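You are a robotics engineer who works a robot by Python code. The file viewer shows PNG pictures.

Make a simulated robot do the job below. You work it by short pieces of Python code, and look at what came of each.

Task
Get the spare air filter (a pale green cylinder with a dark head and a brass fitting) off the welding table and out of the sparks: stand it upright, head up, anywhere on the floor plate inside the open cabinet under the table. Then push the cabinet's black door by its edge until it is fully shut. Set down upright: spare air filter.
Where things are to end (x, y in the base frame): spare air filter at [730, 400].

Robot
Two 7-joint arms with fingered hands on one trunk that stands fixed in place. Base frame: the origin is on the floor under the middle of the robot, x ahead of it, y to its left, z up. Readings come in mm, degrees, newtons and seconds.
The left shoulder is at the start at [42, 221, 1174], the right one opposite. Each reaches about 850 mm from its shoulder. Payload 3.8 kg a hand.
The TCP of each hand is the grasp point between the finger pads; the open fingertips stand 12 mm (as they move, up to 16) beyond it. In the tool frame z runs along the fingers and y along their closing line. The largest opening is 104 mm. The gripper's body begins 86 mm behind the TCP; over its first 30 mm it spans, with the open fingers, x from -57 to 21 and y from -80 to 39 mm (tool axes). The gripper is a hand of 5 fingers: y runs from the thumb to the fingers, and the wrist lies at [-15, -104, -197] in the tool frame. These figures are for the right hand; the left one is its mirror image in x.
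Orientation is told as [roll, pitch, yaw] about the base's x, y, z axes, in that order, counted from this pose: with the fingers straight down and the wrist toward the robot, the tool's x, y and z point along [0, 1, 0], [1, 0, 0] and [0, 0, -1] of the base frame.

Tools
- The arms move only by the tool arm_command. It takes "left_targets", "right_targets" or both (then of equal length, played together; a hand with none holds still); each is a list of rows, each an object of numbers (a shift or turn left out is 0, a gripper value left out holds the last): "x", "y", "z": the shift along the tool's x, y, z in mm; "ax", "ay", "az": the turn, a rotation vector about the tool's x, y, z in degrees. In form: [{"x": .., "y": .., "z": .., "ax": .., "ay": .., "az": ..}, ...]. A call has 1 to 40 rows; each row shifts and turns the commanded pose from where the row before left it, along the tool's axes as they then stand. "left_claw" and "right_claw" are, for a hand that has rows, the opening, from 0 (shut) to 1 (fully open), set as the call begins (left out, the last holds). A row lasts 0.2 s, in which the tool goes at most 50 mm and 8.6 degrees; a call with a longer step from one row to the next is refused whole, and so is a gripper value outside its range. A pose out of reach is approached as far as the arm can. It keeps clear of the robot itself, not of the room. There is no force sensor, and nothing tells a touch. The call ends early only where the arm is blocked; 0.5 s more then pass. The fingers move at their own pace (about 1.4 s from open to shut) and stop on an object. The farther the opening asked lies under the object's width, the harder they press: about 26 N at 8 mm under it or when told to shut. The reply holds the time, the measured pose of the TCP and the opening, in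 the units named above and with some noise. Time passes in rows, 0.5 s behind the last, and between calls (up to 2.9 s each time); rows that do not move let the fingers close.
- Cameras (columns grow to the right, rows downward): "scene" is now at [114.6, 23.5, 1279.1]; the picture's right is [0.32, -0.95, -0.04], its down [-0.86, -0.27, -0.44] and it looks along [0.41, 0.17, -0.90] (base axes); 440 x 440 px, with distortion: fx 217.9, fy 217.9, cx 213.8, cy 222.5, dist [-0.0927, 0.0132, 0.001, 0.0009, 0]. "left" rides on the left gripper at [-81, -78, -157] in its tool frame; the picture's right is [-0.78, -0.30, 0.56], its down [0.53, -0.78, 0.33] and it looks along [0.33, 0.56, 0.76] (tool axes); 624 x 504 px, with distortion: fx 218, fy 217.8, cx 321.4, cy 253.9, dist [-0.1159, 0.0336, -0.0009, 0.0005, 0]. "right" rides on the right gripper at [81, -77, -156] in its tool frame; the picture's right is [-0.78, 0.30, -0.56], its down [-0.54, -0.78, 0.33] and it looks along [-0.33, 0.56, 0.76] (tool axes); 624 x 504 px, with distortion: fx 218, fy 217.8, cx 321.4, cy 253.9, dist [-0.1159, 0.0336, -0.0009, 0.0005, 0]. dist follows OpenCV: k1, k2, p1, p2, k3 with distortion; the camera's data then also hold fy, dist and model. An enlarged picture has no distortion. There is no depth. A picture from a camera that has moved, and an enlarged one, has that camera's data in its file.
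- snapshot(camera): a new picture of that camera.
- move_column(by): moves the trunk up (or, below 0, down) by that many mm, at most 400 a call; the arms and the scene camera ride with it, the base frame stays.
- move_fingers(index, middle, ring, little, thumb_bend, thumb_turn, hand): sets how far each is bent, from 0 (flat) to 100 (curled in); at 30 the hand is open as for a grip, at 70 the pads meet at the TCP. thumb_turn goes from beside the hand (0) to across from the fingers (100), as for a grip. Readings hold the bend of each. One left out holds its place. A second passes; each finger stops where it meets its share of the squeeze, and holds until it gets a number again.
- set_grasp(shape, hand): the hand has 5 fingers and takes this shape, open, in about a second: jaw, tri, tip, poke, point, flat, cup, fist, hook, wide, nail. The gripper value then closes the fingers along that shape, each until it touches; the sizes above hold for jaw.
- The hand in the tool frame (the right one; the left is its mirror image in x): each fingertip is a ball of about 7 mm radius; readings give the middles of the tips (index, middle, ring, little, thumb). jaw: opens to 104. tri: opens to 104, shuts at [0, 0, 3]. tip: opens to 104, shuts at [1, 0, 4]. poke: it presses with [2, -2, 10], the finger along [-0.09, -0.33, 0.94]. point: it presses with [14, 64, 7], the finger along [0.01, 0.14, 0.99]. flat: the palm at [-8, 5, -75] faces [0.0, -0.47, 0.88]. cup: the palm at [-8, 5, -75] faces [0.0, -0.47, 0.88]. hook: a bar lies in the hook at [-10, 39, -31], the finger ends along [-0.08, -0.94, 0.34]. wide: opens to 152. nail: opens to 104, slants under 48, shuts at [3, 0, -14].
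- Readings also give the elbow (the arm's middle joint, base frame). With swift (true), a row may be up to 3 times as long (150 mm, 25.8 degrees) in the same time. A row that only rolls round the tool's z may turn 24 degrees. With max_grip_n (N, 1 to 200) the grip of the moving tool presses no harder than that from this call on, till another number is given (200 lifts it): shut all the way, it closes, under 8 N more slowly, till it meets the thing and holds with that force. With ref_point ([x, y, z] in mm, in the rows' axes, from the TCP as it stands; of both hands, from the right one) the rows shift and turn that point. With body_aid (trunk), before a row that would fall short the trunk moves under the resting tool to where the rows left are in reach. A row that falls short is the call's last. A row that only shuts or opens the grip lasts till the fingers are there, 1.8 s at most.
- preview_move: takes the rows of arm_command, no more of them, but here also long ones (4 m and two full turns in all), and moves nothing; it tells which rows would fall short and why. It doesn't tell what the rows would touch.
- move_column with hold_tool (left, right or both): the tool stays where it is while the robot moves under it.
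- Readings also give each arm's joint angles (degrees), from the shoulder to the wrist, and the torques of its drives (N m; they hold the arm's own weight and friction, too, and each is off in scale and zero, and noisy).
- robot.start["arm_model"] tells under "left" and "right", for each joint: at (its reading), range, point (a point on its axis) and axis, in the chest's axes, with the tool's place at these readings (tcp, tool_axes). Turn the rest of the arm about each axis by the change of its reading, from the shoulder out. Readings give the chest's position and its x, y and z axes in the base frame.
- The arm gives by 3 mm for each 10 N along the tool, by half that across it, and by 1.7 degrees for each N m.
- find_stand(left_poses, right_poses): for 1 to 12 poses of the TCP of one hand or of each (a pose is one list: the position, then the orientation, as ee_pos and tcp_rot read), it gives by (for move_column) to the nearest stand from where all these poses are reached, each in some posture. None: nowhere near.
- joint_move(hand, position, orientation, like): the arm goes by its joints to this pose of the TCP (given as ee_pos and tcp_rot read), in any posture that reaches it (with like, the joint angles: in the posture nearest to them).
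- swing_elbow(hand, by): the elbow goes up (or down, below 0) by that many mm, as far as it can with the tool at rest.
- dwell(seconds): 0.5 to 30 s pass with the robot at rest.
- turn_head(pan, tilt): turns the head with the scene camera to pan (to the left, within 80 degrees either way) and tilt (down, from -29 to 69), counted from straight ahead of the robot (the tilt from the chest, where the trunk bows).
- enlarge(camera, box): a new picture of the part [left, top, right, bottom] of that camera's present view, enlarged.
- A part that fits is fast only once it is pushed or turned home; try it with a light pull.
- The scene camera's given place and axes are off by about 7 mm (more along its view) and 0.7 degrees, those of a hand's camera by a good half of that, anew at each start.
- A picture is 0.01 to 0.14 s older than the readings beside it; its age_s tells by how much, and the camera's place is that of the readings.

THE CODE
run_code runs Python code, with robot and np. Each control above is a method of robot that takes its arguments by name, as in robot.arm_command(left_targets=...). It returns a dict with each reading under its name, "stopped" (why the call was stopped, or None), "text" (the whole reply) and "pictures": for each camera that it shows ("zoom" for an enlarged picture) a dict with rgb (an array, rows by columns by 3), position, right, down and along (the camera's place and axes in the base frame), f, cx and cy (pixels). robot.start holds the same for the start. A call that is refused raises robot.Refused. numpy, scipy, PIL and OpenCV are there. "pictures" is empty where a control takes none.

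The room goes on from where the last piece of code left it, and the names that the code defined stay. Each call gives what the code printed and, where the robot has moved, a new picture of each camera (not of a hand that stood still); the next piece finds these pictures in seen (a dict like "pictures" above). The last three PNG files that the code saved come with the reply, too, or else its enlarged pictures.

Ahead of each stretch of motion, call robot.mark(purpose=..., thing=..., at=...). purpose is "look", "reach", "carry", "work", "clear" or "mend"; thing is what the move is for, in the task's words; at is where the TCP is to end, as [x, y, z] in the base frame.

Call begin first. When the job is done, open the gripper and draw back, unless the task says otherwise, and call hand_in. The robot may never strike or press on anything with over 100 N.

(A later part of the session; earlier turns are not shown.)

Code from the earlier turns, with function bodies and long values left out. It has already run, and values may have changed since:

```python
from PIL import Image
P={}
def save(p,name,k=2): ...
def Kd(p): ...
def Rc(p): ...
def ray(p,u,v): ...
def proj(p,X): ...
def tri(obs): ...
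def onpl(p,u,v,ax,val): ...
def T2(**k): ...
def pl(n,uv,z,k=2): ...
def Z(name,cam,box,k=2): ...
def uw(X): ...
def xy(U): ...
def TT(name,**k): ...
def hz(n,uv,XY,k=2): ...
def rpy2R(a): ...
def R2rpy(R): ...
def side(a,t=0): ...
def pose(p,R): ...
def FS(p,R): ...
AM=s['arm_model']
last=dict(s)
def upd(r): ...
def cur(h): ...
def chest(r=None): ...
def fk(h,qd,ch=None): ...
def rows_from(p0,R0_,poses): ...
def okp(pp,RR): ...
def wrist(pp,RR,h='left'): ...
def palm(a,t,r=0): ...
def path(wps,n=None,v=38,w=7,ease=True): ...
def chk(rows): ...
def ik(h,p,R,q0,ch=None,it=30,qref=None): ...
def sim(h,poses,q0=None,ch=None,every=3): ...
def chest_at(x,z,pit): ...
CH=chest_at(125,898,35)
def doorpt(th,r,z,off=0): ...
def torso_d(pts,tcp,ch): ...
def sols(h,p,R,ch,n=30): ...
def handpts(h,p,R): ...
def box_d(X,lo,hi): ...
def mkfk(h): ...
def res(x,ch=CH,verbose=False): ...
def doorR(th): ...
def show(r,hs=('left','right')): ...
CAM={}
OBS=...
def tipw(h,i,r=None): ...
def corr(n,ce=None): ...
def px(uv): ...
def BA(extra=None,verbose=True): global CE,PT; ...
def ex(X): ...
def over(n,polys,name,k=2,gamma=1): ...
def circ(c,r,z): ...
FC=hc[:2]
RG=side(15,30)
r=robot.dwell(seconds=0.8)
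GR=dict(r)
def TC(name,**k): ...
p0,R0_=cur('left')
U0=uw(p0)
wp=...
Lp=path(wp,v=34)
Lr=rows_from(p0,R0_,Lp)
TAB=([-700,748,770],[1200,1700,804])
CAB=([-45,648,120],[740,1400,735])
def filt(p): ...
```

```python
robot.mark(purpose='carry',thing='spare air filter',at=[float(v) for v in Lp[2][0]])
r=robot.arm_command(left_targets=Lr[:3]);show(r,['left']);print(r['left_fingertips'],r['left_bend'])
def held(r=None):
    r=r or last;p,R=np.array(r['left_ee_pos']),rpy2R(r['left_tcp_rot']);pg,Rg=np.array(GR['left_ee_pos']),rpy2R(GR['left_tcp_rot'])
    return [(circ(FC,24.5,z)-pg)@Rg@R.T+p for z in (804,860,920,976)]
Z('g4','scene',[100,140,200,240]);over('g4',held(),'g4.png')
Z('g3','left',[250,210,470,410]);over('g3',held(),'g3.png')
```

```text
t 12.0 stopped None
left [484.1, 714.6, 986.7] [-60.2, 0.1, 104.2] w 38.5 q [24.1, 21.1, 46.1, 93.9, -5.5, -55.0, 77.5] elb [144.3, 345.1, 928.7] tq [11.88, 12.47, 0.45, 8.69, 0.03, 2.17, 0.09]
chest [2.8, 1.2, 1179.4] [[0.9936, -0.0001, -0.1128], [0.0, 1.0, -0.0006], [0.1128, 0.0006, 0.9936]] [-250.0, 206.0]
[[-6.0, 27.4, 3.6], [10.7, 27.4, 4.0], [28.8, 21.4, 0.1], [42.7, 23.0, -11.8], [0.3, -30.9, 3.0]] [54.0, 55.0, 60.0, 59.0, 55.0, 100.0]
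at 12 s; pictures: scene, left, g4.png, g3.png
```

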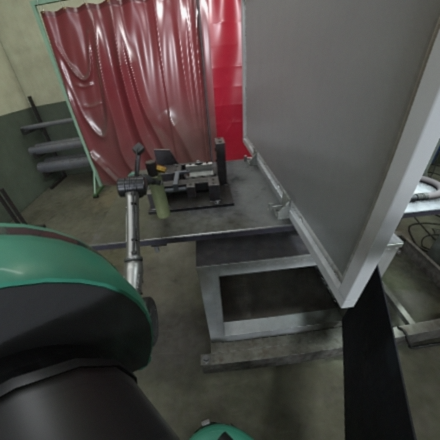

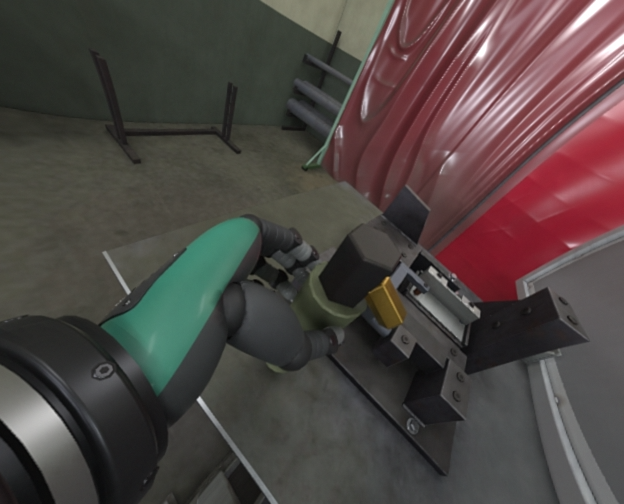

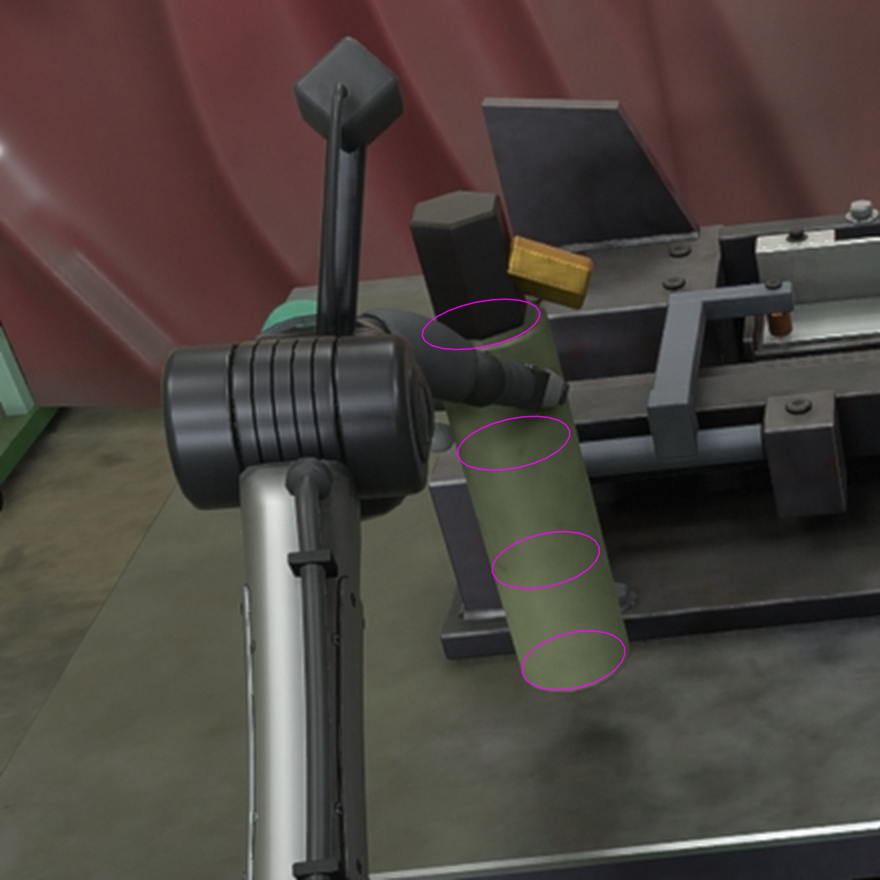

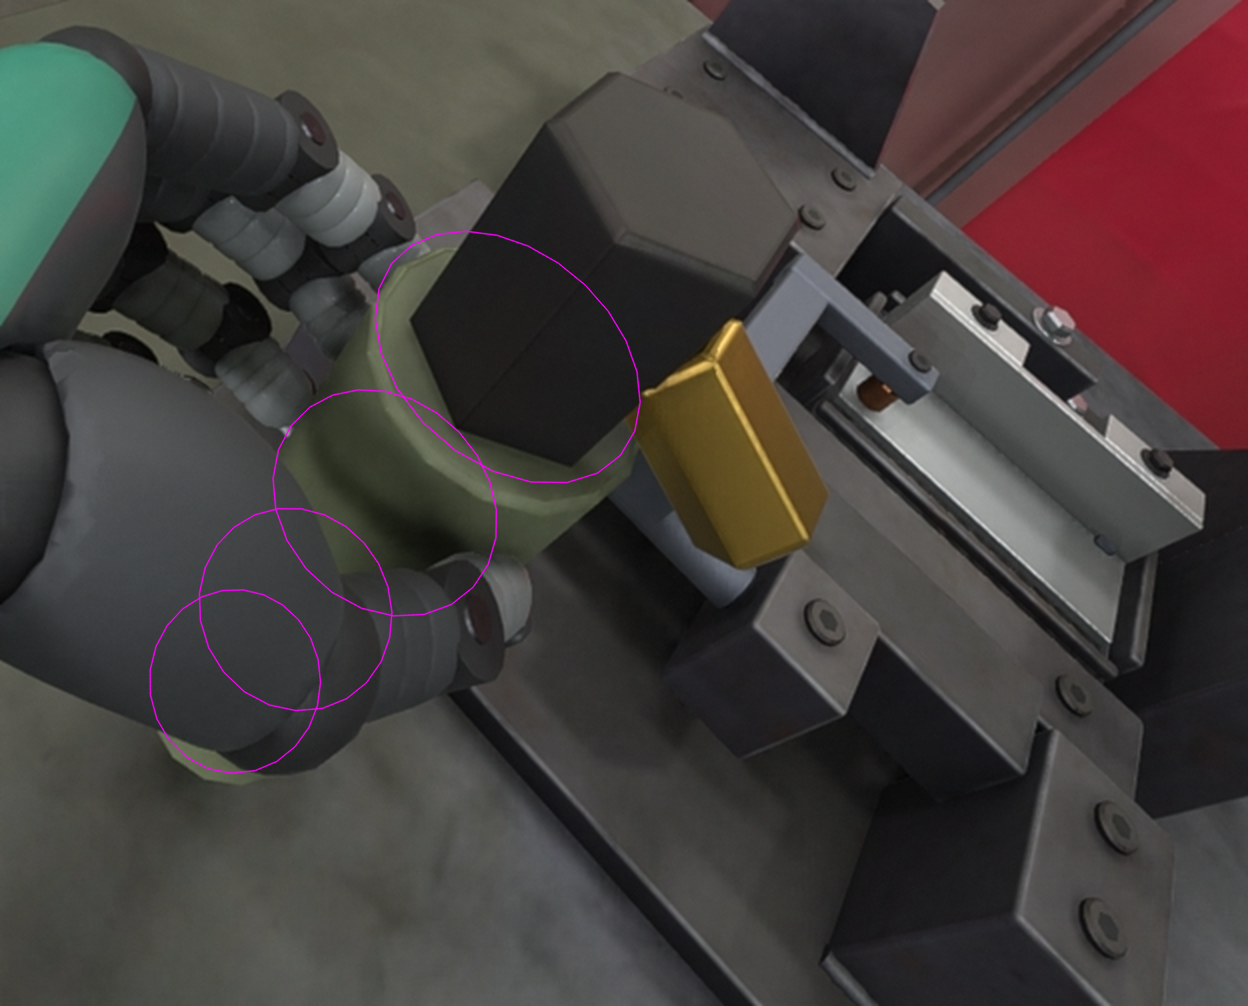

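```python
pc,Rc_=Lp[2];U0=uw(pc)
def trial(uend,aend,zend=800):
    wp=[(pc,Rc_),(xy([-140,720,992]),side(7,30)),(xy([-90,600,968]),side(-3,30)),(xy([uend-35,562,895]),side(aend+3,30)),(xy([uend,556,zend]),side(aend,30))]
    L=path(wp,v=34);qe=sim('left',L,every=4)
    print('lower');pe,Re=L[-1]
    for f in (.33,.66,1):
        ch=chest_at(3.7+121*f**2,1178-280*f,6.5+28*f**2);qe,e,pts=ik('left',pe-[0,0,250*f],Re,qe,ch);print(np.round(qe),round(e,1),np.round(pts[3]),np.round(pts[5]))
    print('in');sim('left',path([(pe-[0,0,250],Re),(xy([160,640,410]),side(-8,30)),(np.array([730,400,345.]),side(-8,30))]),qe,CH,4)
    return L
L1=trial(0,-14)
print([(round(box_d(filt(p),*TAB)),round(box_d(np.vstack([filt(p),handpts('left',p,R)]),*CAB))) for p,R in L1])
Lr=rows_from(pc,Rc_,L1);print(chk(Lr));print(robot.preview_move(left_targets=Lr)['text'])
```

```text
0 [475. 706. 988.] q [ 22.  20.  47.  97.  -4. -56.  77.] e0.0 elb [133. 342. 923.] wr [ 326.  563. 1074.]
4 [408. 604. 992.] q [  6.   7.  50. 125.   5. -64.  72.] e0.0 elb [ 60. 282. 888.] wr [ 243.  480. 1078.]
8 [361. 486. 967.] q [-12. -10.  47. 144.  14. -58.  66.] e3.0 elb [-32. 194. 893.] wr [ 177.  393. 1051.]
12 [378. 410. 866.] q [-24. -19.  34. 136.  16. -35.  57.] e0.0 elb [-77. 145. 919.] wr [182. 344. 952.]
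15 [393. 393. 800.] q [-23. -17.  30. 124.  17. -24.  54.] e0.0 elb [-77. 151. 916.] wr [195. 335. 886.]
lower
[-23. -17.  30. 127.  18. -25.  55.] 0.0 [-77. 150. 827.] [195. 335. 803.]
[-24. -16.  30. 133.  22. -24.  57.] 0.0 [-78. 154. 753.] [195. 335. 721.]
[-25. -14.  30. 140.  30. -16.  59.] 0.2 [-77. 164. 709.] [195. 335. 636.]
in
0 [402. 386. 540.] q [-22. -16.  29. 139.  28. -16.  58.] e0.0 elb [-67. 155. 699.] wr [204. 327. 626.]
4 [505. 344. 449.] q [  4. -23.  24. 117.  -4. -12.  67.] e9.3 elb [ 40. 118. 627.] wr [312. 279. 536.]
8 [626. 350. 380.] q [ 33. -23.  35.  85. -34.  -5.  87.] e3.3 elb [174. 123. 599.] wr [435. 273. 466.]
12 [730. 400. 345.] q [ 64. -11.  60.  46. -42.   9.  76.] e0.0 elb [310. 188. 627.] wr [539. 321. 431.]
[(35, 139), (37, 139), (38, 136), (39, 132), (39, 127), (53, 120), (78, 111), (104, 101), (124, 92), (139, 79), (152, 65), (160, 61), (165, 65), (167, 65), (167, 47), (166, 41)]
(16, np.float64(35.3239224138475), np.float64(2.6250641395293157))
left hand would fall short: row 10 (row 10: joint 4 at its end (1 is at the shoulder); short by 30.0 mm and 3.0 degrees; another posture of the arm reaches the last pose; with body_aid the robot looks for a place from which the rows are in reach)
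left fingertips at the last pose, as now bent (base frame): [[410.0, 418.0, 803.0], [402.0, 419.0, 788.0], [389.0, 416.0, 776.0], [372.0, 422.0, 769.0], [392.0, 361.0, 799.0]]
at 12 s; pictures: scene
```

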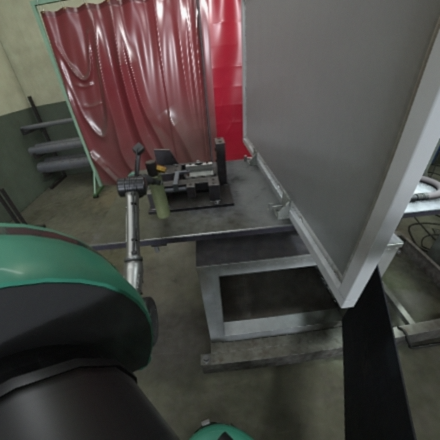

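```python
def swung(h,q0,dz):
    p,R,pts,axs=fk(h,q0);z0=pts[3][2];qd=np.array(q0,float)
    for _ in range(200):
        pp,RR,pts,axs=fk(h,qd);J=np.r_[np.cross(axs,pp-pts).T/200,axs.T];nv=np.linalg.svd(J)[2][-1]
        g=(np.cross(axs[:3],pts[3]-pts[:3]).T@nv[:3])
        if _==0: nv=nv*np.sign(g[1]);prev=nv
        nv=nv*np.sign(nv@prev);prev=nv
        if pts[3][2]>=z0+dz: break
        qd=ik(h,p,R,qd+nv*1.5)[0]
    return qd,pts[3]
def trial(aend,q0,uend=100):
    wp=[(pc,Rc_),(xy([-115,745,992]),side(14+(aend-14)*.25,30)),(xy([-20,615,965]),side(14+(aend-14)*.6,30)),(xy([uend-40,568,895]),side(14+(aend-14)*.85,30)),(xy([uend,558,790]),side(aend,30))]
    L=path(wp,v=34);qe=sim('left',L,q0,every=5)
    pe,Re=L[-1]
    for f in (.33,.66,1):
        ch=chest_at(3.7+121*f**2,1178-280*f,6.5+28*f**2);qe,e,pts=ik('left',pe-[0,0,250*f],Re,qe,ch)
    print('low',np.round(qe),round(e,1),np.round(pts[3]),np.round(pts[5]))
    sim('left',path([(pe-[0,0,250],Re),(xy([170,640,410]),side(-5,30)),(np.array([730,400,345.]),side(-8,30))]),qe,CH,5)
    return L
for dz in (0,30,70):
    qs,el=swung('left',last['left_joint angles'],dz);print('swing',dz,np.round(qs),el);L1=trial(0,qs)
```

```text
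swing 0 [ 24.  21.  46.  94.  -6. -55.  78.] [142.1 347.  928.9]
0 [477. 704. 988.] q [ 22.  20.  46.  97.  -5. -56.  77.] e0.0 elb [136. 340. 923.] wr [ 329.  560. 1074.]
5 [434. 552. 988.] q [  8.   0.  41. 129.  -9. -64.  78.] e0.0 elb [ 71. 243. 884.] wr [ 273.  421. 1074.]
10 [430. 397. 936.] q [ -9. -22.  20. 140. -31. -51.  84.] e0.0 elb [ -3. 119. 904.] wr [ 259.  281. 1021.]
15 [463. 325. 803.] q [-14. -23.  12. 117. -55. -32. 113.] e0.2 elb [-25. 114. 911.] wr [285. 220. 888.]
16 [465. 324. 790.] q [-13. -23.  13. 114. -57. -30. 116.] e0.2 elb [-23. 114. 910.] wr [287. 219. 876.]
low [-13. -23.   6. 138. -53. -29. 117.] 0.2 [-20. 110. 671.] [287. 219. 626.]
0 [472. 324. 528.] q [-10. -23.   7. 135. -53. -28. 118.] e0.0 elb [-14. 111. 664.] wr [293. 220. 614.]
5 [578. 333. 407.] q [ 18. -19.  20.  99. -64. -16. 128.] e0.1 elb [101. 134. 601.] wr [391. 245. 492.]
10 [718. 394. 347.] q [  49.   -1.   22.   51. -101.  -14.  171.] e0.0 elb [257. 229. 599.] wr [528. 314. 432.]
11 [730. 400. 345.] q [ 51.   6.  11.  46. -94. -18. 172.] e13.2 elb [268. 256. 606.] wr [539. 321. 431.]
swing 30 [  6.  39.  35.  94.   2. -56. 104.] [ 65.7 420.3 959.8]
0 [477. 704. 988.] q [  4.  38.  36.  97.   2. -57. 104.] e0.0 elb [ 58. 416. 955.] wr [ 329.  560. 1074.]
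5 [434. 552. 988.] q [-10.  24.  34. 129.  -5. -68. 107.] e0.0 elb [ -9. 354. 918.] wr [ 273.  421. 1074.]
10 [430. 397. 936.] q [-18.  11.  10. 140. -31. -67. 116.] e0.0 elb [-48. 282. 902.] wr [ 259.  281. 1021.]
15 [463. 325. 803.] q [-16.   5.  -3. 117. -53. -52. 135.] e0.0 elb [-43. 244. 895.] wr [285. 220. 888.]
16 [465. 324. 790.] q [-16.   4.  -3. 114. -54. -51. 137.] e0.0 elb [-41. 243. 894.] wr [287. 219. 876.]
low [-14.   5.  -2. 138. -57. -50. 140.] 0.0 [-40. 243. 660.] [287. 219. 626.]
0 [472. 324. 528.] q [-12.   5.  -1. 135. -57. -49. 141.] e0.2 elb [-33. 244. 654.] wr [293. 221. 614.]
5 [578. 333. 407.] q [ 13.   7.  -1.  99. -62. -38. 152.] e0.0 elb [ 78. 254. 595.] wr [391. 245. 492.]
10 [718. 394. 347.] q [ 47.  11.  -2.  51. -77. -25. 172.] e0.4 elb [247. 278. 602.] wr [528. 314. 432.]
11 [730. 400. 345.] q [ 51.   9.   3.  46. -86. -21. 172.] e13.4 elb [266. 270. 607.] wr [539. 321. 431.]
swing 70 [ -4.  51.  31.  94.   7. -55. 119.] [  34.9  458.3 1000.9]
0 [477. 704. 988.] q [ -7.  50.  33.  97.   6. -56. 118.] e0.0 elb [ 27. 455. 997.] wr [ 329.  560. 1074.]
5 [434. 552. 988.] q [-20.  36.  34. 129.  -2. -69. 122.] e0.0 elb [-36. 408. 962.] wr [ 273.  421. 1074.]
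10 [430. 397. 936.] q [-21.  29.   7. 140. -27. -75. 132.] e0.0 elb [-47. 367. 936.] wr [ 259.  281. 1021.]
15 [463. 325. 803.] q [-14.  23. -13. 117. -47. -65. 148.] e0.0 elb [-25. 328. 910.] wr [285. 220. 888.]
16 [465. 324. 790.] q [-13.  22. -13. 114. -48. -64. 149.] e0.0 elb [-23. 326. 908.] wr [287. 219. 876.]
low [-12.  25.  -7. 138. -54. -65. 152.] 0.0 [-16. 339. 671.] [287. 219. 626.]
0 [472. 324. 528.] q [-10.  24.  -8. 135. -54. -64. 153.] e0.2 elb [-10. 338. 665.] wr [293. 220. 614.]
5 [578. 333. 407.] q [ 15.  22. -14.  99. -56. -50. 162.] e0.0 elb [ 93. 324. 608.] wr [391. 245. 492.]
10 [718. 394. 347.] q [ 47.  14.  -6.  51. -74. -27. 172.] e4.3 elb [248. 286. 604.] wr [528. 314. 432.]
11 [730. 400. 345.] q [ 51.  10.   2.  46. -85. -22. 172.] e13.8 elb [265. 272. 607.] wr [539. 321. 431.]
at 12 s; pictures: none, as the robot has not moved
```

```python
wp=[(pc,Rc_),(xy([-115,745,992]),side(11,30)),(xy([-20,615,965]),side(5,30)),(xy([55,568,895]),side(1,30)),(xy([90,556,795]),side(-2,30))]
L1=path(wp,v=34);Lr=rows_from(pc,Rc_,L1);print(chk(Lr))
print([(round(box_d(filt(p),*TAB)),round(box_d(np.vstack([filt(p),handpts('left',p,R)]),*CAB))) for p,R in L1])
t=robot.preview_move(left_targets=Lr)['text'];print(t)
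if 'every row is in reach' in t:
    robot.mark(purpose='carry',thing='spare air filter',at=[float(v) for v in L1[-1][0]])
    r=robot.arm_command(left_targets=Lr);show(r);print(r['left_fingertips'],L1[-1][0])
```

```text
(17, np.float64(34.93110910795345), np.float64(1.1981232917452163))
[(35, 137), (37, 133), (39, 126), (39, 119), (38, 112), (42, 105), (59, 99), (80, 92), (101, 84), (119, 76), (135, 65), (147, 57), (155, 56), (161, 61), (165, 65), (166, 54), (166, 51)]
every row is in reach
left fingertips at the last pose, as now bent (base frame): [[468.0, 356.0, 799.0], [460.0, 355.0, 784.0], [448.0, 350.0, 771.0], [430.0, 352.0, 764.0], [462.0, 297.0, 794.0]]
t 16.5 stopped None
left [461.1, 329.6, 795.3] [-60.2, 0.2, 88.1] w 37.0 q [-17.3, 12.3, -4.8, 116.8, -49.7, -53.7, 140.0] elb [-46.3, 282.0, 899.4] tq [5.87, 3.23, 2.48, 8.59, -1.25, 1.0, 0.07]
right [414.3, -338.7, 902.0] [-43.4, 50.1, -119.1] w 4.7 q [78.8, 67.5, -81.5, 79.1, -70.6, 104.1, -79.2] elb [178.0, -482.2, 1135.9] tq [12.96, 4.52, 7.05, 0.57, 0.33, 0.61, -0.02]
chest [2.9, 0.7, 1178.9] [[0.9936, 0.0, -0.1132], [0.0, 1.0, -0.0002], [0.1132, 0.0002, 0.9936]] [-250.0, 206.0]
[[-5.3, 28.7, 3.8], [10.7, 27.4, 4.0], [26.3, 21.1, 0.4], [42.7, 23.0, -11.8], [0.3, -30.9, 3.0]] [456.8 329.5 795. ]
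at 17 s; pictures: scene, left
```

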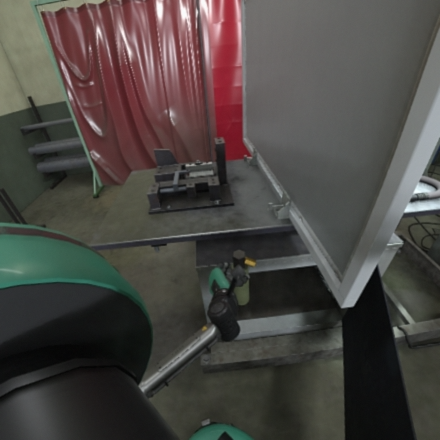

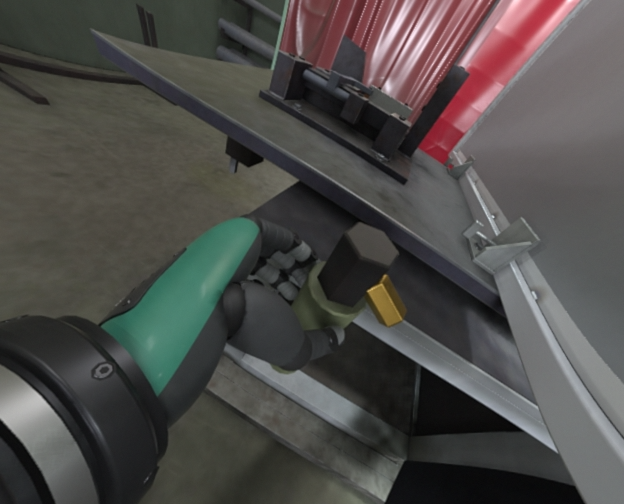

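```python
P['l4']=seen['left'];CAM['l4']='l'
Z('h1','left',[330,340,500,500]);CAM['h1']='l'
def bright(n,g=.55,k=2):
    im=(255*(P[n]['rgb']/255.)**g).astype(np.uint8);im=Image.fromarray(im);im.resize((im.width*k,im.height*k),Image.LANCZOS).save(n+'.png')
bright('h1')
robot.mark(purpose='carry',thing='spare air filter',at=[461,330,545])
r=robot.move_column(by=-250);show(r);print(r['head pan, tilt'])
```

```text
t 20.1 stopped None
left [460.8, 328.0, 546.6] [-59.9, 0.2, 88.1] w 37.0 q [-18.6, 13.7, -1.2, 139.6, -52.6, -53.9, 143.0] elb [-42.6, 289.6, 666.2] tq [0.03, 2.23, 2.47, 8.33, -1.45, 0.97, 0.15]
right [414.7, -338.9, 656.5] [-42.8, 49.8, -118.7] w 4.7 q [71.8, 90.8, -47.7, 107.9, -64.9, 103.8, -72.5] elb [179.4, -513.4, 872.2] tq [7.03, 11.48, 7.01, 0.32, 0.34, 0.55, -0.04]
chest [117.7, 0.6, 892.6] [[0.8613, -0.0001, -0.5081], [0.0, 1.0, -0.0002], [0.5081, 0.0002, 0.8613]] [0.0, 456.0]
[41.9, 31.9]
at 20 s; pictures: scene, right, left, h1.png
```

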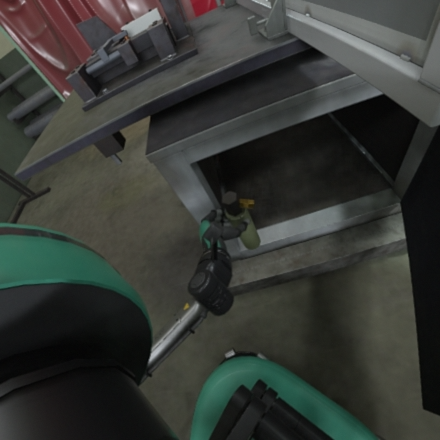

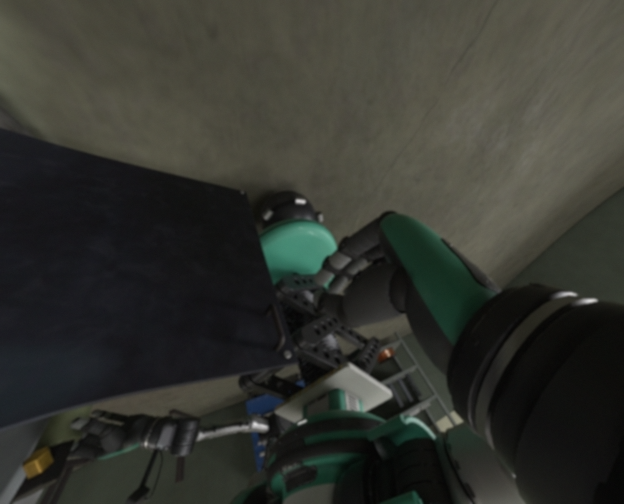

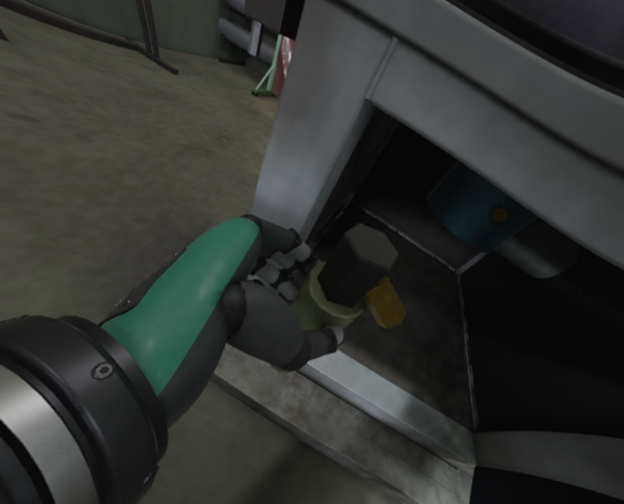

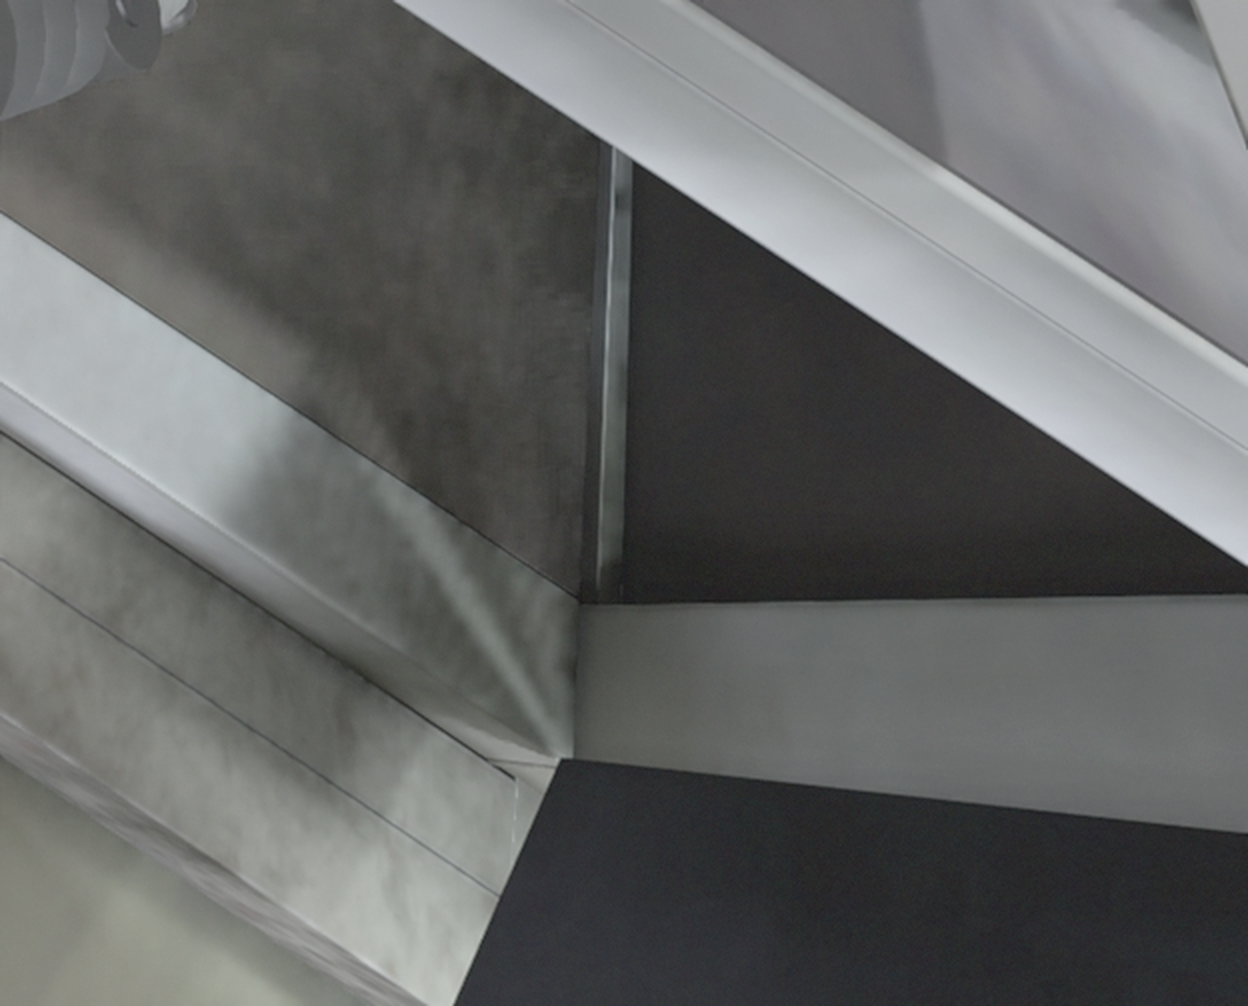

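```python
for k,c in (('s5','scene'),('l5','left'),('r5','right')): P[k]=seen[c];CAM[k]=k[0]
print(P['s5']['position'])
Z('h2','left',[330,100,624,340]);CAM['h2']='l';bright('h2',.45)
Z('h3','left',[330,330,560,504]);CAM['h3']='l';bright('h3')
Z('h4','scene',[180,60,440,320]);CAM['h4']='s';bright('h4')
```

```text
[282.5  64.7 972.2]
at 20 s; pictures: h2.png, h3.png, h4.png
```

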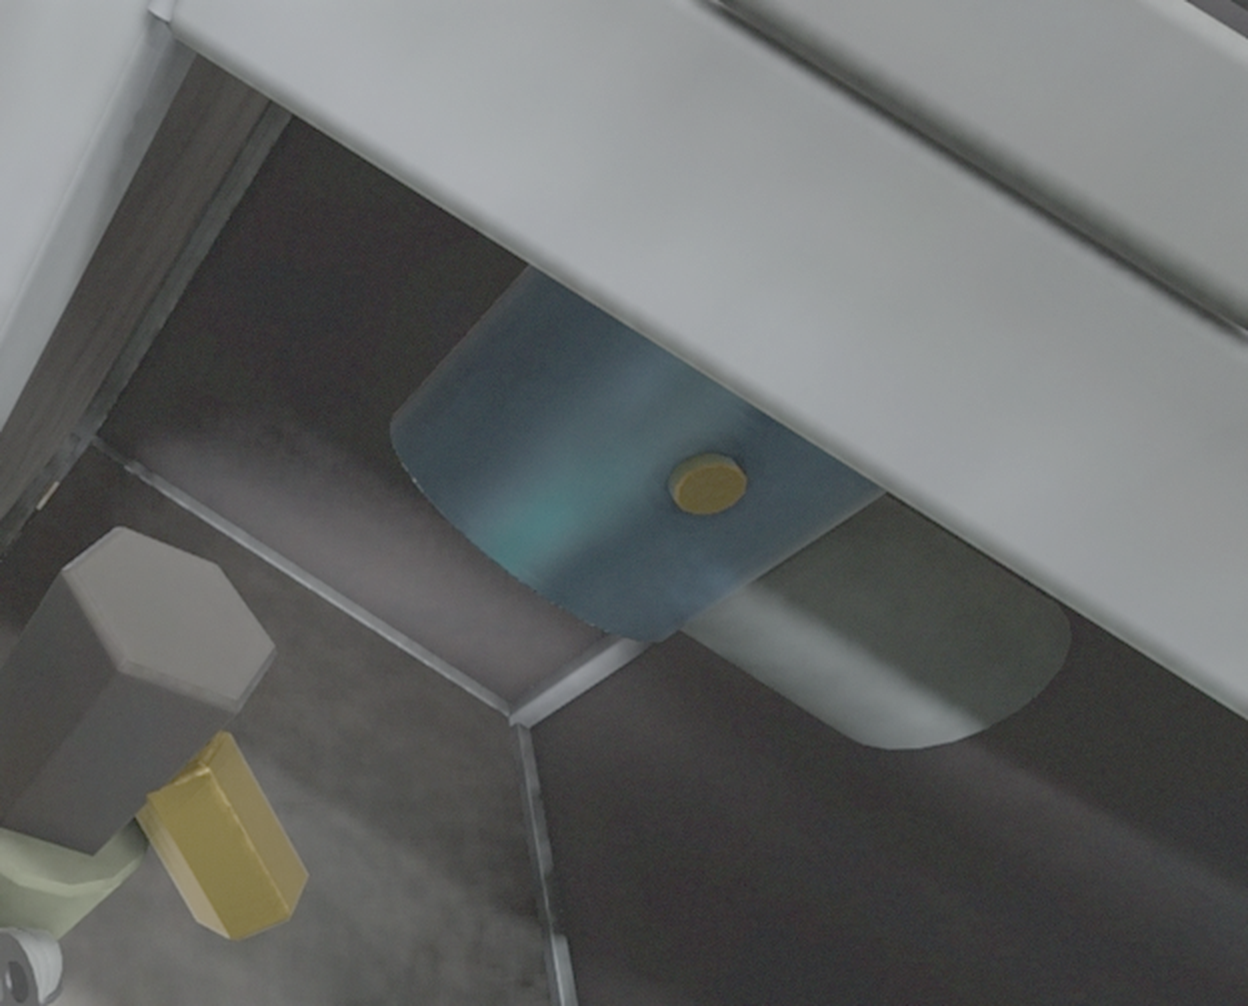

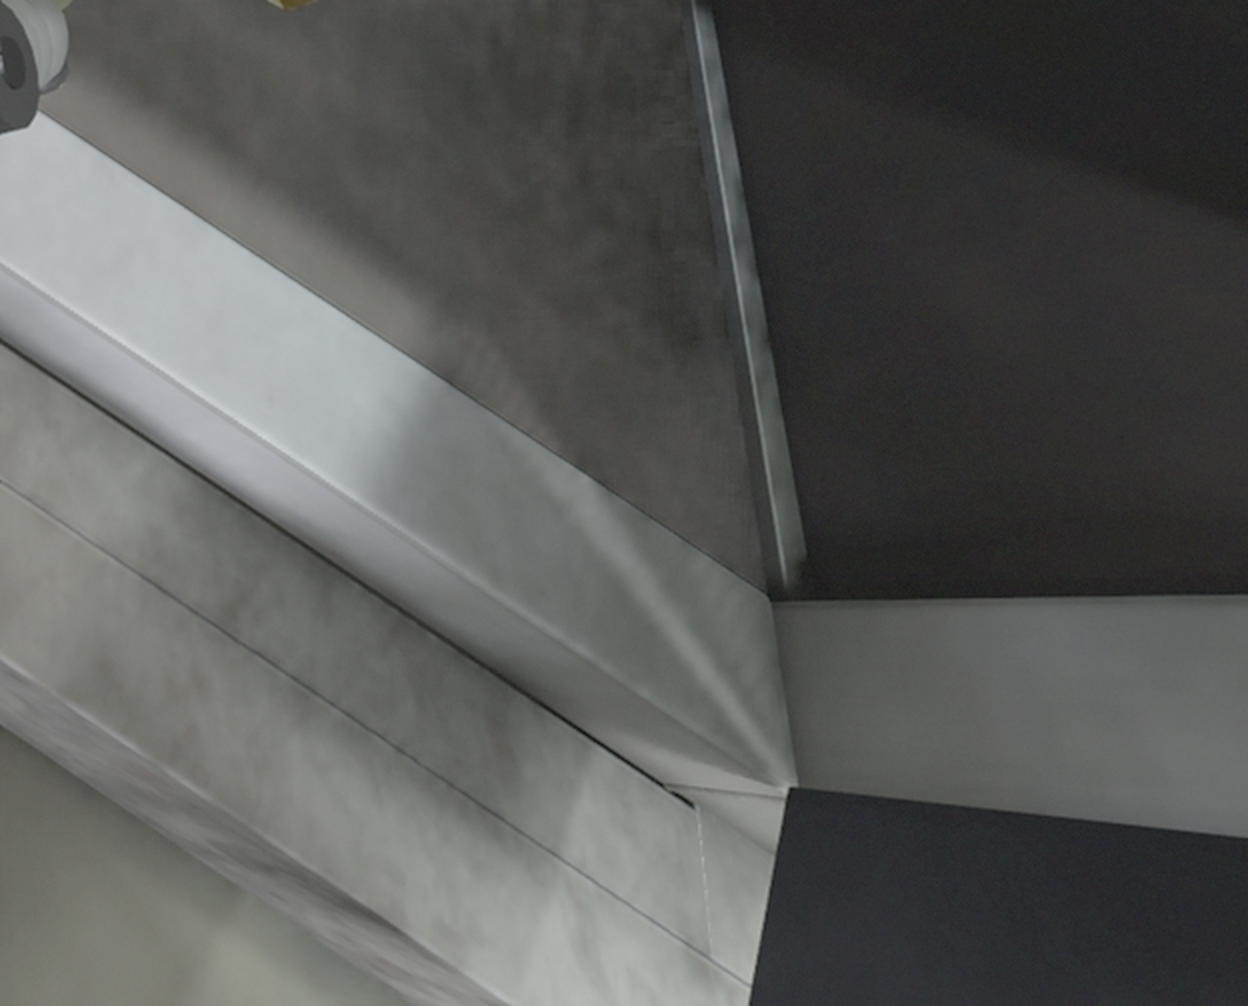

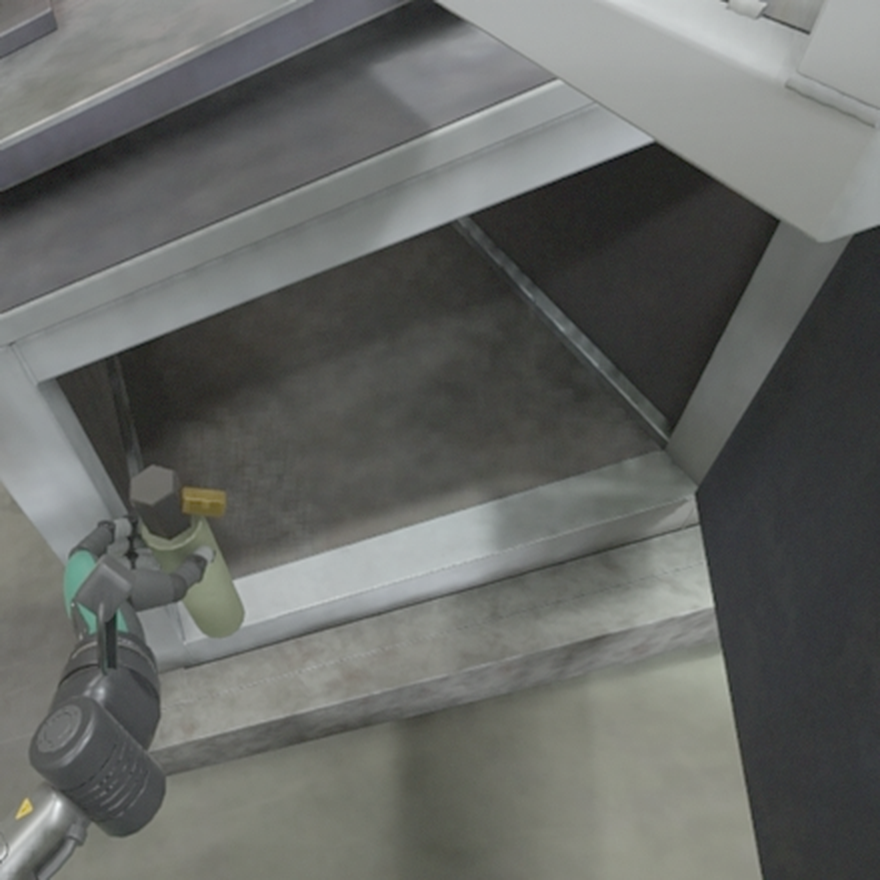

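```python
OBS['sillbR'].update(h1=(579,598),h3=(768,596),h4=(665,449))
OBS['sillfR'].update(h1=(572,758),h3=(796,785),h4=(696,487))
OBS['dbh']=dict(h1=(562,759),h3=(790,788),h4=(697,491),z6=(243,570))
OBS['oTL'].update(h2=(168,22),h4=(40,381))
OBS['oBL'].update(h4=(186,643))
OBS['div'].update(h4=(822,243))
OBS['gap']=dict(h1=(513,779),h3=(695,806))
OBS['j6'].update(g1=(0,0));del OBS['j6']['g1']
OBS['j4'].update(g1=(906,724));OBS['j3'].update(g1=(1001,400));OBS['j1'].update(g1=(898,188));OBS['j2'].update(g1=(866,232));OBS['j5'].update(g1=(314,298))
OBS['hE'].update(g1=(600,235));OBS['hE2'].update(g1=(445,425));OBS['hD2'].update(g1=(558,464));OBS['hF2'].update(g1=(400,318))
del OBS['brass']
def ex(X): return np.r_[(X['oTL']-X['oBL'])[:2]/2,(X['dbo']-X['dto'])[:2]/2,(X['hE']-X['hE2'])[:2]/1,(X['oBL'][2]-X['sillfR'][2])/3,(X['sillbR'][2]-X['sillfR'][2])/2,(X['j6'][2]-X['plate'][2])/2]
BA(ex)
for n,pts in dict(h3=[(688,40),(735,400)],h1=[(598,160),(588,420)],h4=[(455,226),(560,345)]).items():
    print(n,[uw(onpl(corr(n),*px(uv),2,PT['sillbR'][2])) for uv in pts])
for uv in ((392,440),(500,570),(650,642),(708,484)):
    o,d=ray(corr('h2'),*px(uv));print([uw(o+d*(w-uw(o)[1])/uw(d)[1]) for w in (850,950,1050)])
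```

```text
cost 34.53744373036322 {'s': [-6.06, 9.76, -2.83, 0.06, 0.3, 0.57], 'l': [1.57, -5.0, 12.16, -0.23, -0.06, 0.05], 'r': [-4.23, 1.43, -8.02, -0.54, -0.21, -0.12]}
bolt [356.  460.3 124.7] [-73.7 577.2 124.7] [3.5 3.2 2.  8.2]
beamb [352.5 494.8 118.9] [-100.6  599.2  118.9] [0.5 0.5 0.3]
beamf [314.8 455.4 123.4] [-99.4 544.6 123.4] [0.3 0.6 0.6]
oTL [486.4 434.9 670.1] [ 36.4 651.4 670.1] [1.2 0.9 0.6 0.3 2.5]
oBL [485.7 436.8 192.4] [ 34.5 652.3 192.4] [0.8 2.3 0.7 1. ]
cTL [433.2 490.9 730.5] [-40.7 653.4 730.5] [1. 1.]
sillbR [986.8  42.3 190.5] [667.9 727.7 190.5] [0.7 0.8 0.9 1.1 0.5]
sillfR [932.6  -5.1 192.1] [663.1 655.9 192.1] [3.3 0.9 2.2 2.2 4.2]
div [518.1  44.6 799. ] [334.8 397.8 799. ] [0.3 0.3 0.3 0.3]
dbo [ 337.  -215.6  204.4] [390.8  85.8 204.4] [2.5 0.9 2. ]
dto [ 337.5 -215.6  668.3] [391.1  86.2 668.3] [1.6 1.6 0.5]
plate [748.1 558.1 810.9] [134.4 923.6 810.9] [2.9 1.8 2.  1.4]
hA [ 504.9  775.6 1021.6] [-191.4  905.4 1021.6] [0.3 0.3]
hB [ 525.1  772.5 1021.5] [-174.9  917.5 1021.5] [0.3 0.3]
hC [ 529.7  752.8 1022.3] [-157.8  906.9 1022.3] [0.2 0.2]
hD [ 519.4  739.  1019.7] [-155.3  889.8 1019.7] [0. 0.]
hE [ 497.7  741.4 1021.5] [-172.3  876.2 1021.5] [0.4 0.5 0.8]
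hF [ 492.1  760.4 1021.2] [-189.7  885.6 1021.2] [0.1 0.1]
hE2 [497.7 741.4 973.5] [-172.3  876.1  973.5] [1.  0.4 0.7]
hF2 [491.3 760.6 973.3] [-190.4  885.3  973.3] [0.9 0.1 0.9]
hD2 [517.7 737.9 972.8] [-155.7  887.9  972.8] [0.7 0.  0.6]
j1 [782.2 961.  883.7] [-126.4 1232.7  883.7] [0.7 0.4 1. ]
j2 [746.1 924.6 883.8] [-126.2 1181.4  883.8] [0.9 0.4 1.1]
j3 [745.9 831.7 904. ] [ -60.6 1115.6  904. ] [1.  0.2 1. ]
j4 [663.1 728.  891.6] [-45.9 983.7 891.6] [1.  0.  1.1]
j5 [502.8 826.5 890.6] [-228.9  940.   890.6] [0.6 0.4 0.6]
j6 [483.2 824.4 810.9] [-241.3  924.6  810.9] [0.3 0.3]
j7 [483.7 825.4 797. ] [-241.6  925.7  797. ] [0.1 0.1]
dbh [927.6  -3.9 193.6] [658.7 653.1 193.6] [0.9 1.3 2.7 0.5]
gap [945.2 -24.1 117.5] [685.4 651.3 117.5] [0.1 0.1]
h3 [array([ 668.1, 1057.7,  190.5]), array([662.9, 814.3, 190.5])]
h1 [array([ 666.3, 1001.1,  190.5]), array([667.8, 823.4, 190.5])]
h4 [array([ 668.6, 1296.8,  190.5]), array([662.2, 947.5, 190.5])]
[array([174.6, 850. , 567.1]), array([199.6, 950. , 536.6]), array([ 224.5, 1050. ,  506.2])]
[array([253.9, 850. , 544.5]), array([298.6, 950. , 508.4]), array([ 343.3, 1050. ,  472.3])]
[array([326.1, 850. , 553.7]), array([388.9, 950. , 519.9]), array([ 451.6, 1050. ,  486.1])]
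[array([282.5, 850. , 618.4]), array([334.4, 950. , 600.7]), array([ 386.3, 1050. ,  583. ])]
at 20 s; pictures: none, as the robot has not moved
```

```python
CH=chest()
p0,R0_=cur('left')
for aend in (2,8):
    RP=side(aend,30);PP=np.array([725,398,344.5])
    wp=[(p0,R0_),(xy([135,590,465]),side(-2+(aend+2)*.3,30)),(xy([185,685,398]),side(-2+(aend+2)*.7,30)),(PP+[0,0,22],RP)]
    L=path(wp,v=32);Ld=L+[(PP+[0,0,z],RP) for z in (12,4,0,-4,-10)]
    sim('left',Ld,every=4)
    print(robot.preview_move(left_targets=rows_from(p0,R0_,Ld))['text'])
POST=([-45,648,120],[38,730,735]);LINT=([-45,648,665],[740,1400,735]);SILL=([-45,540,0],[740,1400,195])
print([[round(box_d(np.vstack([filt(p),handpts('left',p,R)]),*B)) for B in (POST,LINT,SILL)] for p,R in L])
```

```text
0 [465. 326. 536.] q [-17.  13.  -2. 137. -54. -54. 144.] e0.0 elb [-38. 287. 658.] wr [284. 227. 622.]
4 [534. 325. 446.] q [  1.  10.  -6. 112. -60. -50. 151.] e0.0 elb [ 37. 268. 607.] wr [355. 221. 532.]
8 [638. 362. 389.] q [ 25.  10.  -5.  83. -61. -44. 157.] e0.0 elb [151. 269. 583.] wr [462. 254. 475.]
12 [725. 398. 366.] q [ 46.  11.  -6.  52. -67. -38. 168.] e0.0 elb [259. 272. 604.] wr [551. 287. 452.]
16 [725. 398. 340.] q [ 51.   5.   5.  41. -88. -32. 172.] e20.7 elb [280. 249. 610.] wr [550. 287. 426.]
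17 [725. 398. 334.] q [ 52.   5.   4.  38. -90. -32. 172.] e33.5 elb [286. 250. 613.] wr [550. 288. 420.]
left hand would fall short: row 16, 17, 18 (row 16: joint 7 at its end (1 is at the shoulder); short by 3.0 mm and 0.0 degrees; another posture of the arm reaches the last pose; with body_aid the robot looks for a place from which the rows are in reach)
left fingertips at the last pose, as now bent (base frame): [[731.0, 427.0, 337.0], [723.0, 426.0, 323.0], [712.0, 419.0, 311.0], [693.0, 421.0, 303.0], [729.0, 368.0, 332.0]]
0 [465. 326. 536.] q [-17.  13.  -2. 137. -54. -54. 144.] e0.0 elb [-37. 286. 658.] wr [285. 227. 622.]
4 [534. 325. 446.] q [  2.   8.  -6. 111. -62. -52. 152.] e0.0 elb [ 41. 260. 604.] wr [359. 214. 532.]
8 [638. 362. 389.] q [ 26.   7.  -5.  81. -64. -48. 159.] e0.0 elb [160. 256. 581.] wr [471. 240. 475.]
12 [725. 398. 366.] q [ 49.   8.  -6.  48. -69. -44. 170.] e0.0 elb [273. 259. 608.] wr [563. 270. 452.]
16 [725. 398. 340.] q [ 54.   3.   6.  36. -89. -38. 172.] e30.8 elb [297. 239. 618.] wr [563. 270. 426.]
17 [725. 398. 334.] q [ 56.   4.   4.  32. -90. -39. 172.] e43.4 elb [304. 242. 622.] wr [562. 270. 420.]
left hand would fall short: row 15, 17 (row 15: joint 7 at its end (1 is at the shoulder); short by 6.0 mm and 0.0 degrees; another posture of the arm reaches the last pose; with body_aid the robot looks for a place from which the rows are in reach)
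left fingertips at the last pose, as now bent (base frame): [[728.0, 427.0, 337.0], [720.0, 425.0, 323.0], [710.0, 417.0, 312.0], [691.0, 417.0, 304.0], [732.0, 368.0, 333.0]]
[[32, 82, 192], [37, 94, 171], [37, 111, 144], [36, 128, 122], [43, 139, 102], [43, 128, 84], [23, 120, 68], [25, 115, 55], [11, 108, 45], [24, 106, 36], [36, 110, 28], [45, 115, 24], [49, 116, 22]]
at 20 s; pictures: scene
```

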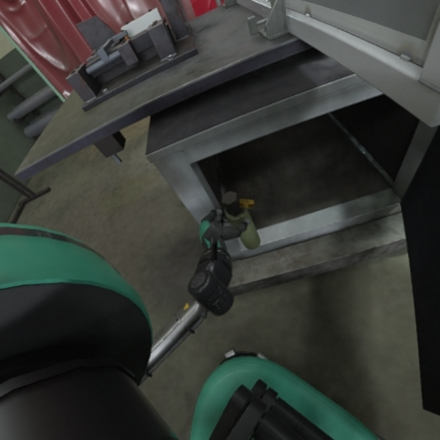

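```python
def run(wp,v=32):
    L=path(wp,v=v);PP_,RP_=wp[-1][0]-[0,0,22],wp[-1][1];Ld=L+[(PP_+[0,0,z],RP_) for z in (12,4,0,-4,-8)]
    qd=last['left_joint angles'];mx=0;em=0
    for p,R in Ld:
        qd,e,pts=ik('left',p,R,qd);mx=max(mx,qd[6]);em=max(em,e)
    return L,Ld,qd,mx,em,pts[3]
for amid,aend in ((0,-25),(0,-12),(0,2),(20,2),(-20,2),(-30,2),(-30,-10),(-30,15),(20,-10),(30,-20),(0,20)):
  for PP in ([725,398,344.5],[712,392,344.5]):
    wp=[(p0,R0_),(xy([150,580,470]),side((amid-2)/2,30)),(xy([205,680,400]),side(amid,30)),(np.array(PP)+[0,0,22],side(aend,30))]
    L,Ld,qd,mx,em,el=run(wp);print(amid,aend,PP,np.round(qd),round(mx),round(em,1),np.round(el))
o=sols('left',np.array([725,398,340]),side(0,30),CH,40)
for x in sorted(o,key=lambda x:x[2][2]): 
    if x[2][5]<0: print('   m%.0f d%.0f'%x[:2],np.round(x[2]),np.round(x[3]))
```

```text
0 -25 [725, 398, 344.5] [ 52.   3.  36.  41. -76.  13. 129.] 162 0.2 [280. 253. 610.]
0 -25 [712, 392, 344.5] [ 47.   2.  32.  47. -78.  11. 136.] 162 0.2 [259. 248. 601.]
0 -12 [725, 398, 344.5] [ 47.  12.   0.  44. -90. -18. 172.] 172 36.4 [261. 280. 606.]
0 -12 [712, 392, 344.5] [ 43.   9.   5.  49. -89. -17. 172.] 172 17.7 [243. 271. 598.]
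0 2 [725, 398, 344.5] [ 51.   5.   5.  39. -90. -32. 172.] 172 29.1 [284. 249. 612.]
0 2 [712, 392, 344.5] [ 47.   4.   5.  45. -87. -32. 172.] 172 16.2 [264. 245. 602.]
20 2 [725, 398, 344.5] [ 51.   5.   5.  39. -90. -32. 172.] 172 29.1 [284. 249. 612.]
20 2 [712, 392, 344.5] [ 47.   4.   5.  45. -87. -32. 172.] 172 16.2 [264. 245. 602.]
-20 2 [725, 398, 344.5] [ 51.   5.   5.  39. -90. -32. 172.] 172 29.1 [284. 249. 612.]
-20 2 [712, 392, 344.5] [ 47.   4.   5.  45. -87. -32. 172.] 172 16.1 [264. 245. 602.]
-30 2 [725, 398, 344.5] [ 52.   5.   5.  39. -90. -32. 172.] 172 29.1 [284. 249. 612.]
-30 2 [712, 392, 344.5] [ 47.   4.   5.  45. -87. -32. 172.] 172 16.1 [264. 244. 602.]
-30 -10 [725, 398, 344.5] [ 47.  10.   2.  44. -90. -20. 172.] 172 31.4 [263. 274. 606.]
-30 -10 [712, 392, 344.5] [ 43.   8.   5.  49. -88. -19. 172.] 172 14.4 [245. 267. 598.]
-30 15 [725, 398, 344.5] [ 63.   2.   3.  21. -90. -46. 172.] 172 62.9 [333. 235. 642.]
-30 15 [712, 392, 344.5] [ 56.   0.   6.  32. -90. -46. 172.] 172 41.6 [305. 227. 622.]
20 -10 [725, 398, 344.5] [ 47.  10.   2.  44. -90. -20. 172.] 172 31.4 [263. 274. 606.]
20 -10 [712, 392, 344.5] [ 43.   9.   5.  49. -88. -19. 172.] 172 14.4 [245. 267. 598.]
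30 -20 [725, 398, 344.5] [ 47.  21. -14.  43. -90. -15. 172.] 172 82.5 [258. 318. 616.]
30 -20 [712, 392, 344.5] [ 42.  18.  -6.  49. -90. -13. 172.] 172 56.4 [239. 307. 606.]
0 20 [725, 398, 344.5] [ 68.   2.   3.  12. -91. -51. 172.] 172 69.9 [331. 231. 640.]
0 20 [712, 392, 344.5] [ 63.   0.   5.  22. -90. -51. 172.] 172 62.0 [332. 225. 641.]
   m13 d214 [  70.   29.  -85.   42.  -22.  -52. -159.] [326. 337. 666.]
   m8 d209 [  64.   28.  -70.   42.  -31.  -50. -164.] [312. 333. 653.]
   m6 d207 [  63.   27.  -65.   42.  -34.  -49. -166.] [308. 331. 649.]
   m0 d133 [  60.  -11.   55.   42. -164.  -15. -155.] [308. 188. 626.]
   m0 d133 [  60.  -11.   55.   42. -164.  -15. -155.] [308. 188. 626.]
   m0 d133 [  60.  -11.   55.   42. -164.  -15. -155.] [308. 188. 626.]
   m2 d164 [  90.   -6.  145.   42.   70.  -37. -112.] [392. 209. 704.]
   m0 d165 [  90.   -5.  147.   42.   69.  -37. -113.] [393. 211. 705.]
at 20 s; pictures: none, as the robot has not moved
```

```python
AM['left']['range'][6]=[-172,260]
for PP in ([725,398],[705,392],[705,415],[715,375],[695,390]):
  for a in (-8,0,8,16):
    wp=[(p0,R0_),(xy([150,580,470]),side((a-2)/2,30)),(xy([205,680,400]),side(a,30)),(np.array([*PP,346.])+[0,0,22],side(a,30))]
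    L,Ld,qd,mx,em,el=run(wp)
    p,R=Ld[-1];best=(qd[6],qd,el);qq=qd.copy()
    for sg in (1,-1):
        qq=qd.copy();prev=None
        for _ in range(25):
            pp,RR,pts,axs=fk('left',qq);J=np.r_[np.cross(axs,pp-pts).T/200,axs.T];nv=np.linalg.svd(J)[2][-1]
            nv=nv*(np.sign(nv@prev) if prev is not None else sg);prev=nv
            qq,e,pts=ik('left',p,R,qq+nv*3)
            if qq[6]<best[0] and e<1: best=(qq[6],qq,pts[3])
    print(PP,a,np.round(qd),'best',np.round(best[1]),np.round(best[2]))
AM['left']['range'][6]=[-172,172]
```

```text
[725, 398] -8 [ 48.  15. -10.  44. -77. -26. 180.] best [ 47.   8.   4.  44. -90. -21. 179.] [264. 267. 605.]
[725, 398] 0 [ 50.  11. -10.  41. -75. -35. 180.] best [ 50.   5.   6.  41. -90. -29. 179.] [278. 250. 609.]
[725, 398] 8 [ 55.   8. -10.  34. -76. -43. 183.] best [ 55.   3.   5.  34. -90. -39. 182.] [300. 240. 620.]
[725, 398] 16 [ 67.   4. -10.  15. -79. -49. 193.] best [ 67.   4.  -8.  15. -82. -49. 193.] [347. 236. 654.]
[705, 392] -8 [ 42.  14.  -8.  52. -74. -27. 176.] best [ 42.   5.  10.  52. -90. -19. 173.] [239. 253. 594.]
[705, 392] 0 [ 44.  11.  -9.  49. -73. -36. 176.] best [ 45.   2.  11.  49. -91. -28. 174.] [251. 236. 597.]
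[705, 392] 8 [ 48.   8.  -8.  44. -74. -44. 178.] best [ 48.   0.  10.  44. -91. -37. 177.] [270. 227. 604.]
[705, 392] 16 [ 54.   4.  -7.  35. -76. -51. 183.] best [ 54.  -0.   7.  35. -89. -47. 182.] [297. 223. 617.]
[705, 415] -8 [ 43.  16.  -7.  50. -75. -25. 178.] best [ 43.   8.   9.  49. -89. -18. 175.] [243. 268. 597.]
[705, 415] 0 [ 45.  13.  -8.  48. -73. -34. 177.] best [ 45.   5.  10.  47. -89. -26. 175.] [255. 251. 599.]
[705, 415] 8 [ 49.  10.  -7.  43. -73. -42. 179.] best [ 49.   2.  11.  43. -91. -35. 177.] [273. 238. 606.]
[705, 415] 16 [ 55.   6.  -6.  34. -75. -49. 183.] best [ 55.   2.   8.  34. -89. -45. 182.] [299. 234. 619.]
[715, 375] -8 [ 44.  13. -10.  50. -74. -29. 176.] best [ 44.   4.   8.  50. -91. -21. 174.] [248. 247. 596.]
[715, 375] 0 [ 47.  10. -10.  46. -74. -37. 177.] best [ 47.   2.   8.  46. -91. -30. 175.] [261. 233. 601.]
[715, 375] 8 [ 51.   6.  -9.  40. -75. -45. 180.] best [ 51.  -0.   7.  40. -91. -40. 179.] [282. 224. 610.]
[715, 375] 16 [ 58.   3.  -8.  29. -77. -52. 186.] best [ 58.  -1.   6.  29. -91. -49. 185.] [315. 218. 628.]
[695, 390] -8 [ 39.  14.  -8.  55. -73. -28. 174.] best [ 40.   4.  12.  55. -90. -18. 170.] [227. 246. 590.]
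[695, 390] 0 [ 42.  11.  -8.  53. -72. -37. 174.] best [ 42.   1.  12.  53. -90. -27. 172.] [239. 233. 593.]
[695, 390] 8 [ 45.   8.  -7.  48. -73. -44. 177.] best [ 46.  -1.  10.  48. -90. -37. 175.] [257. 224. 598.]
[695, 390] 16 [ 51.   4.  -6.  41. -75. -52. 180.] best [ 51.  -2.  10.  41. -90. -46. 179.] [282. 217. 609.]
at 20 s; pictures: none, as the robot has not moved
```

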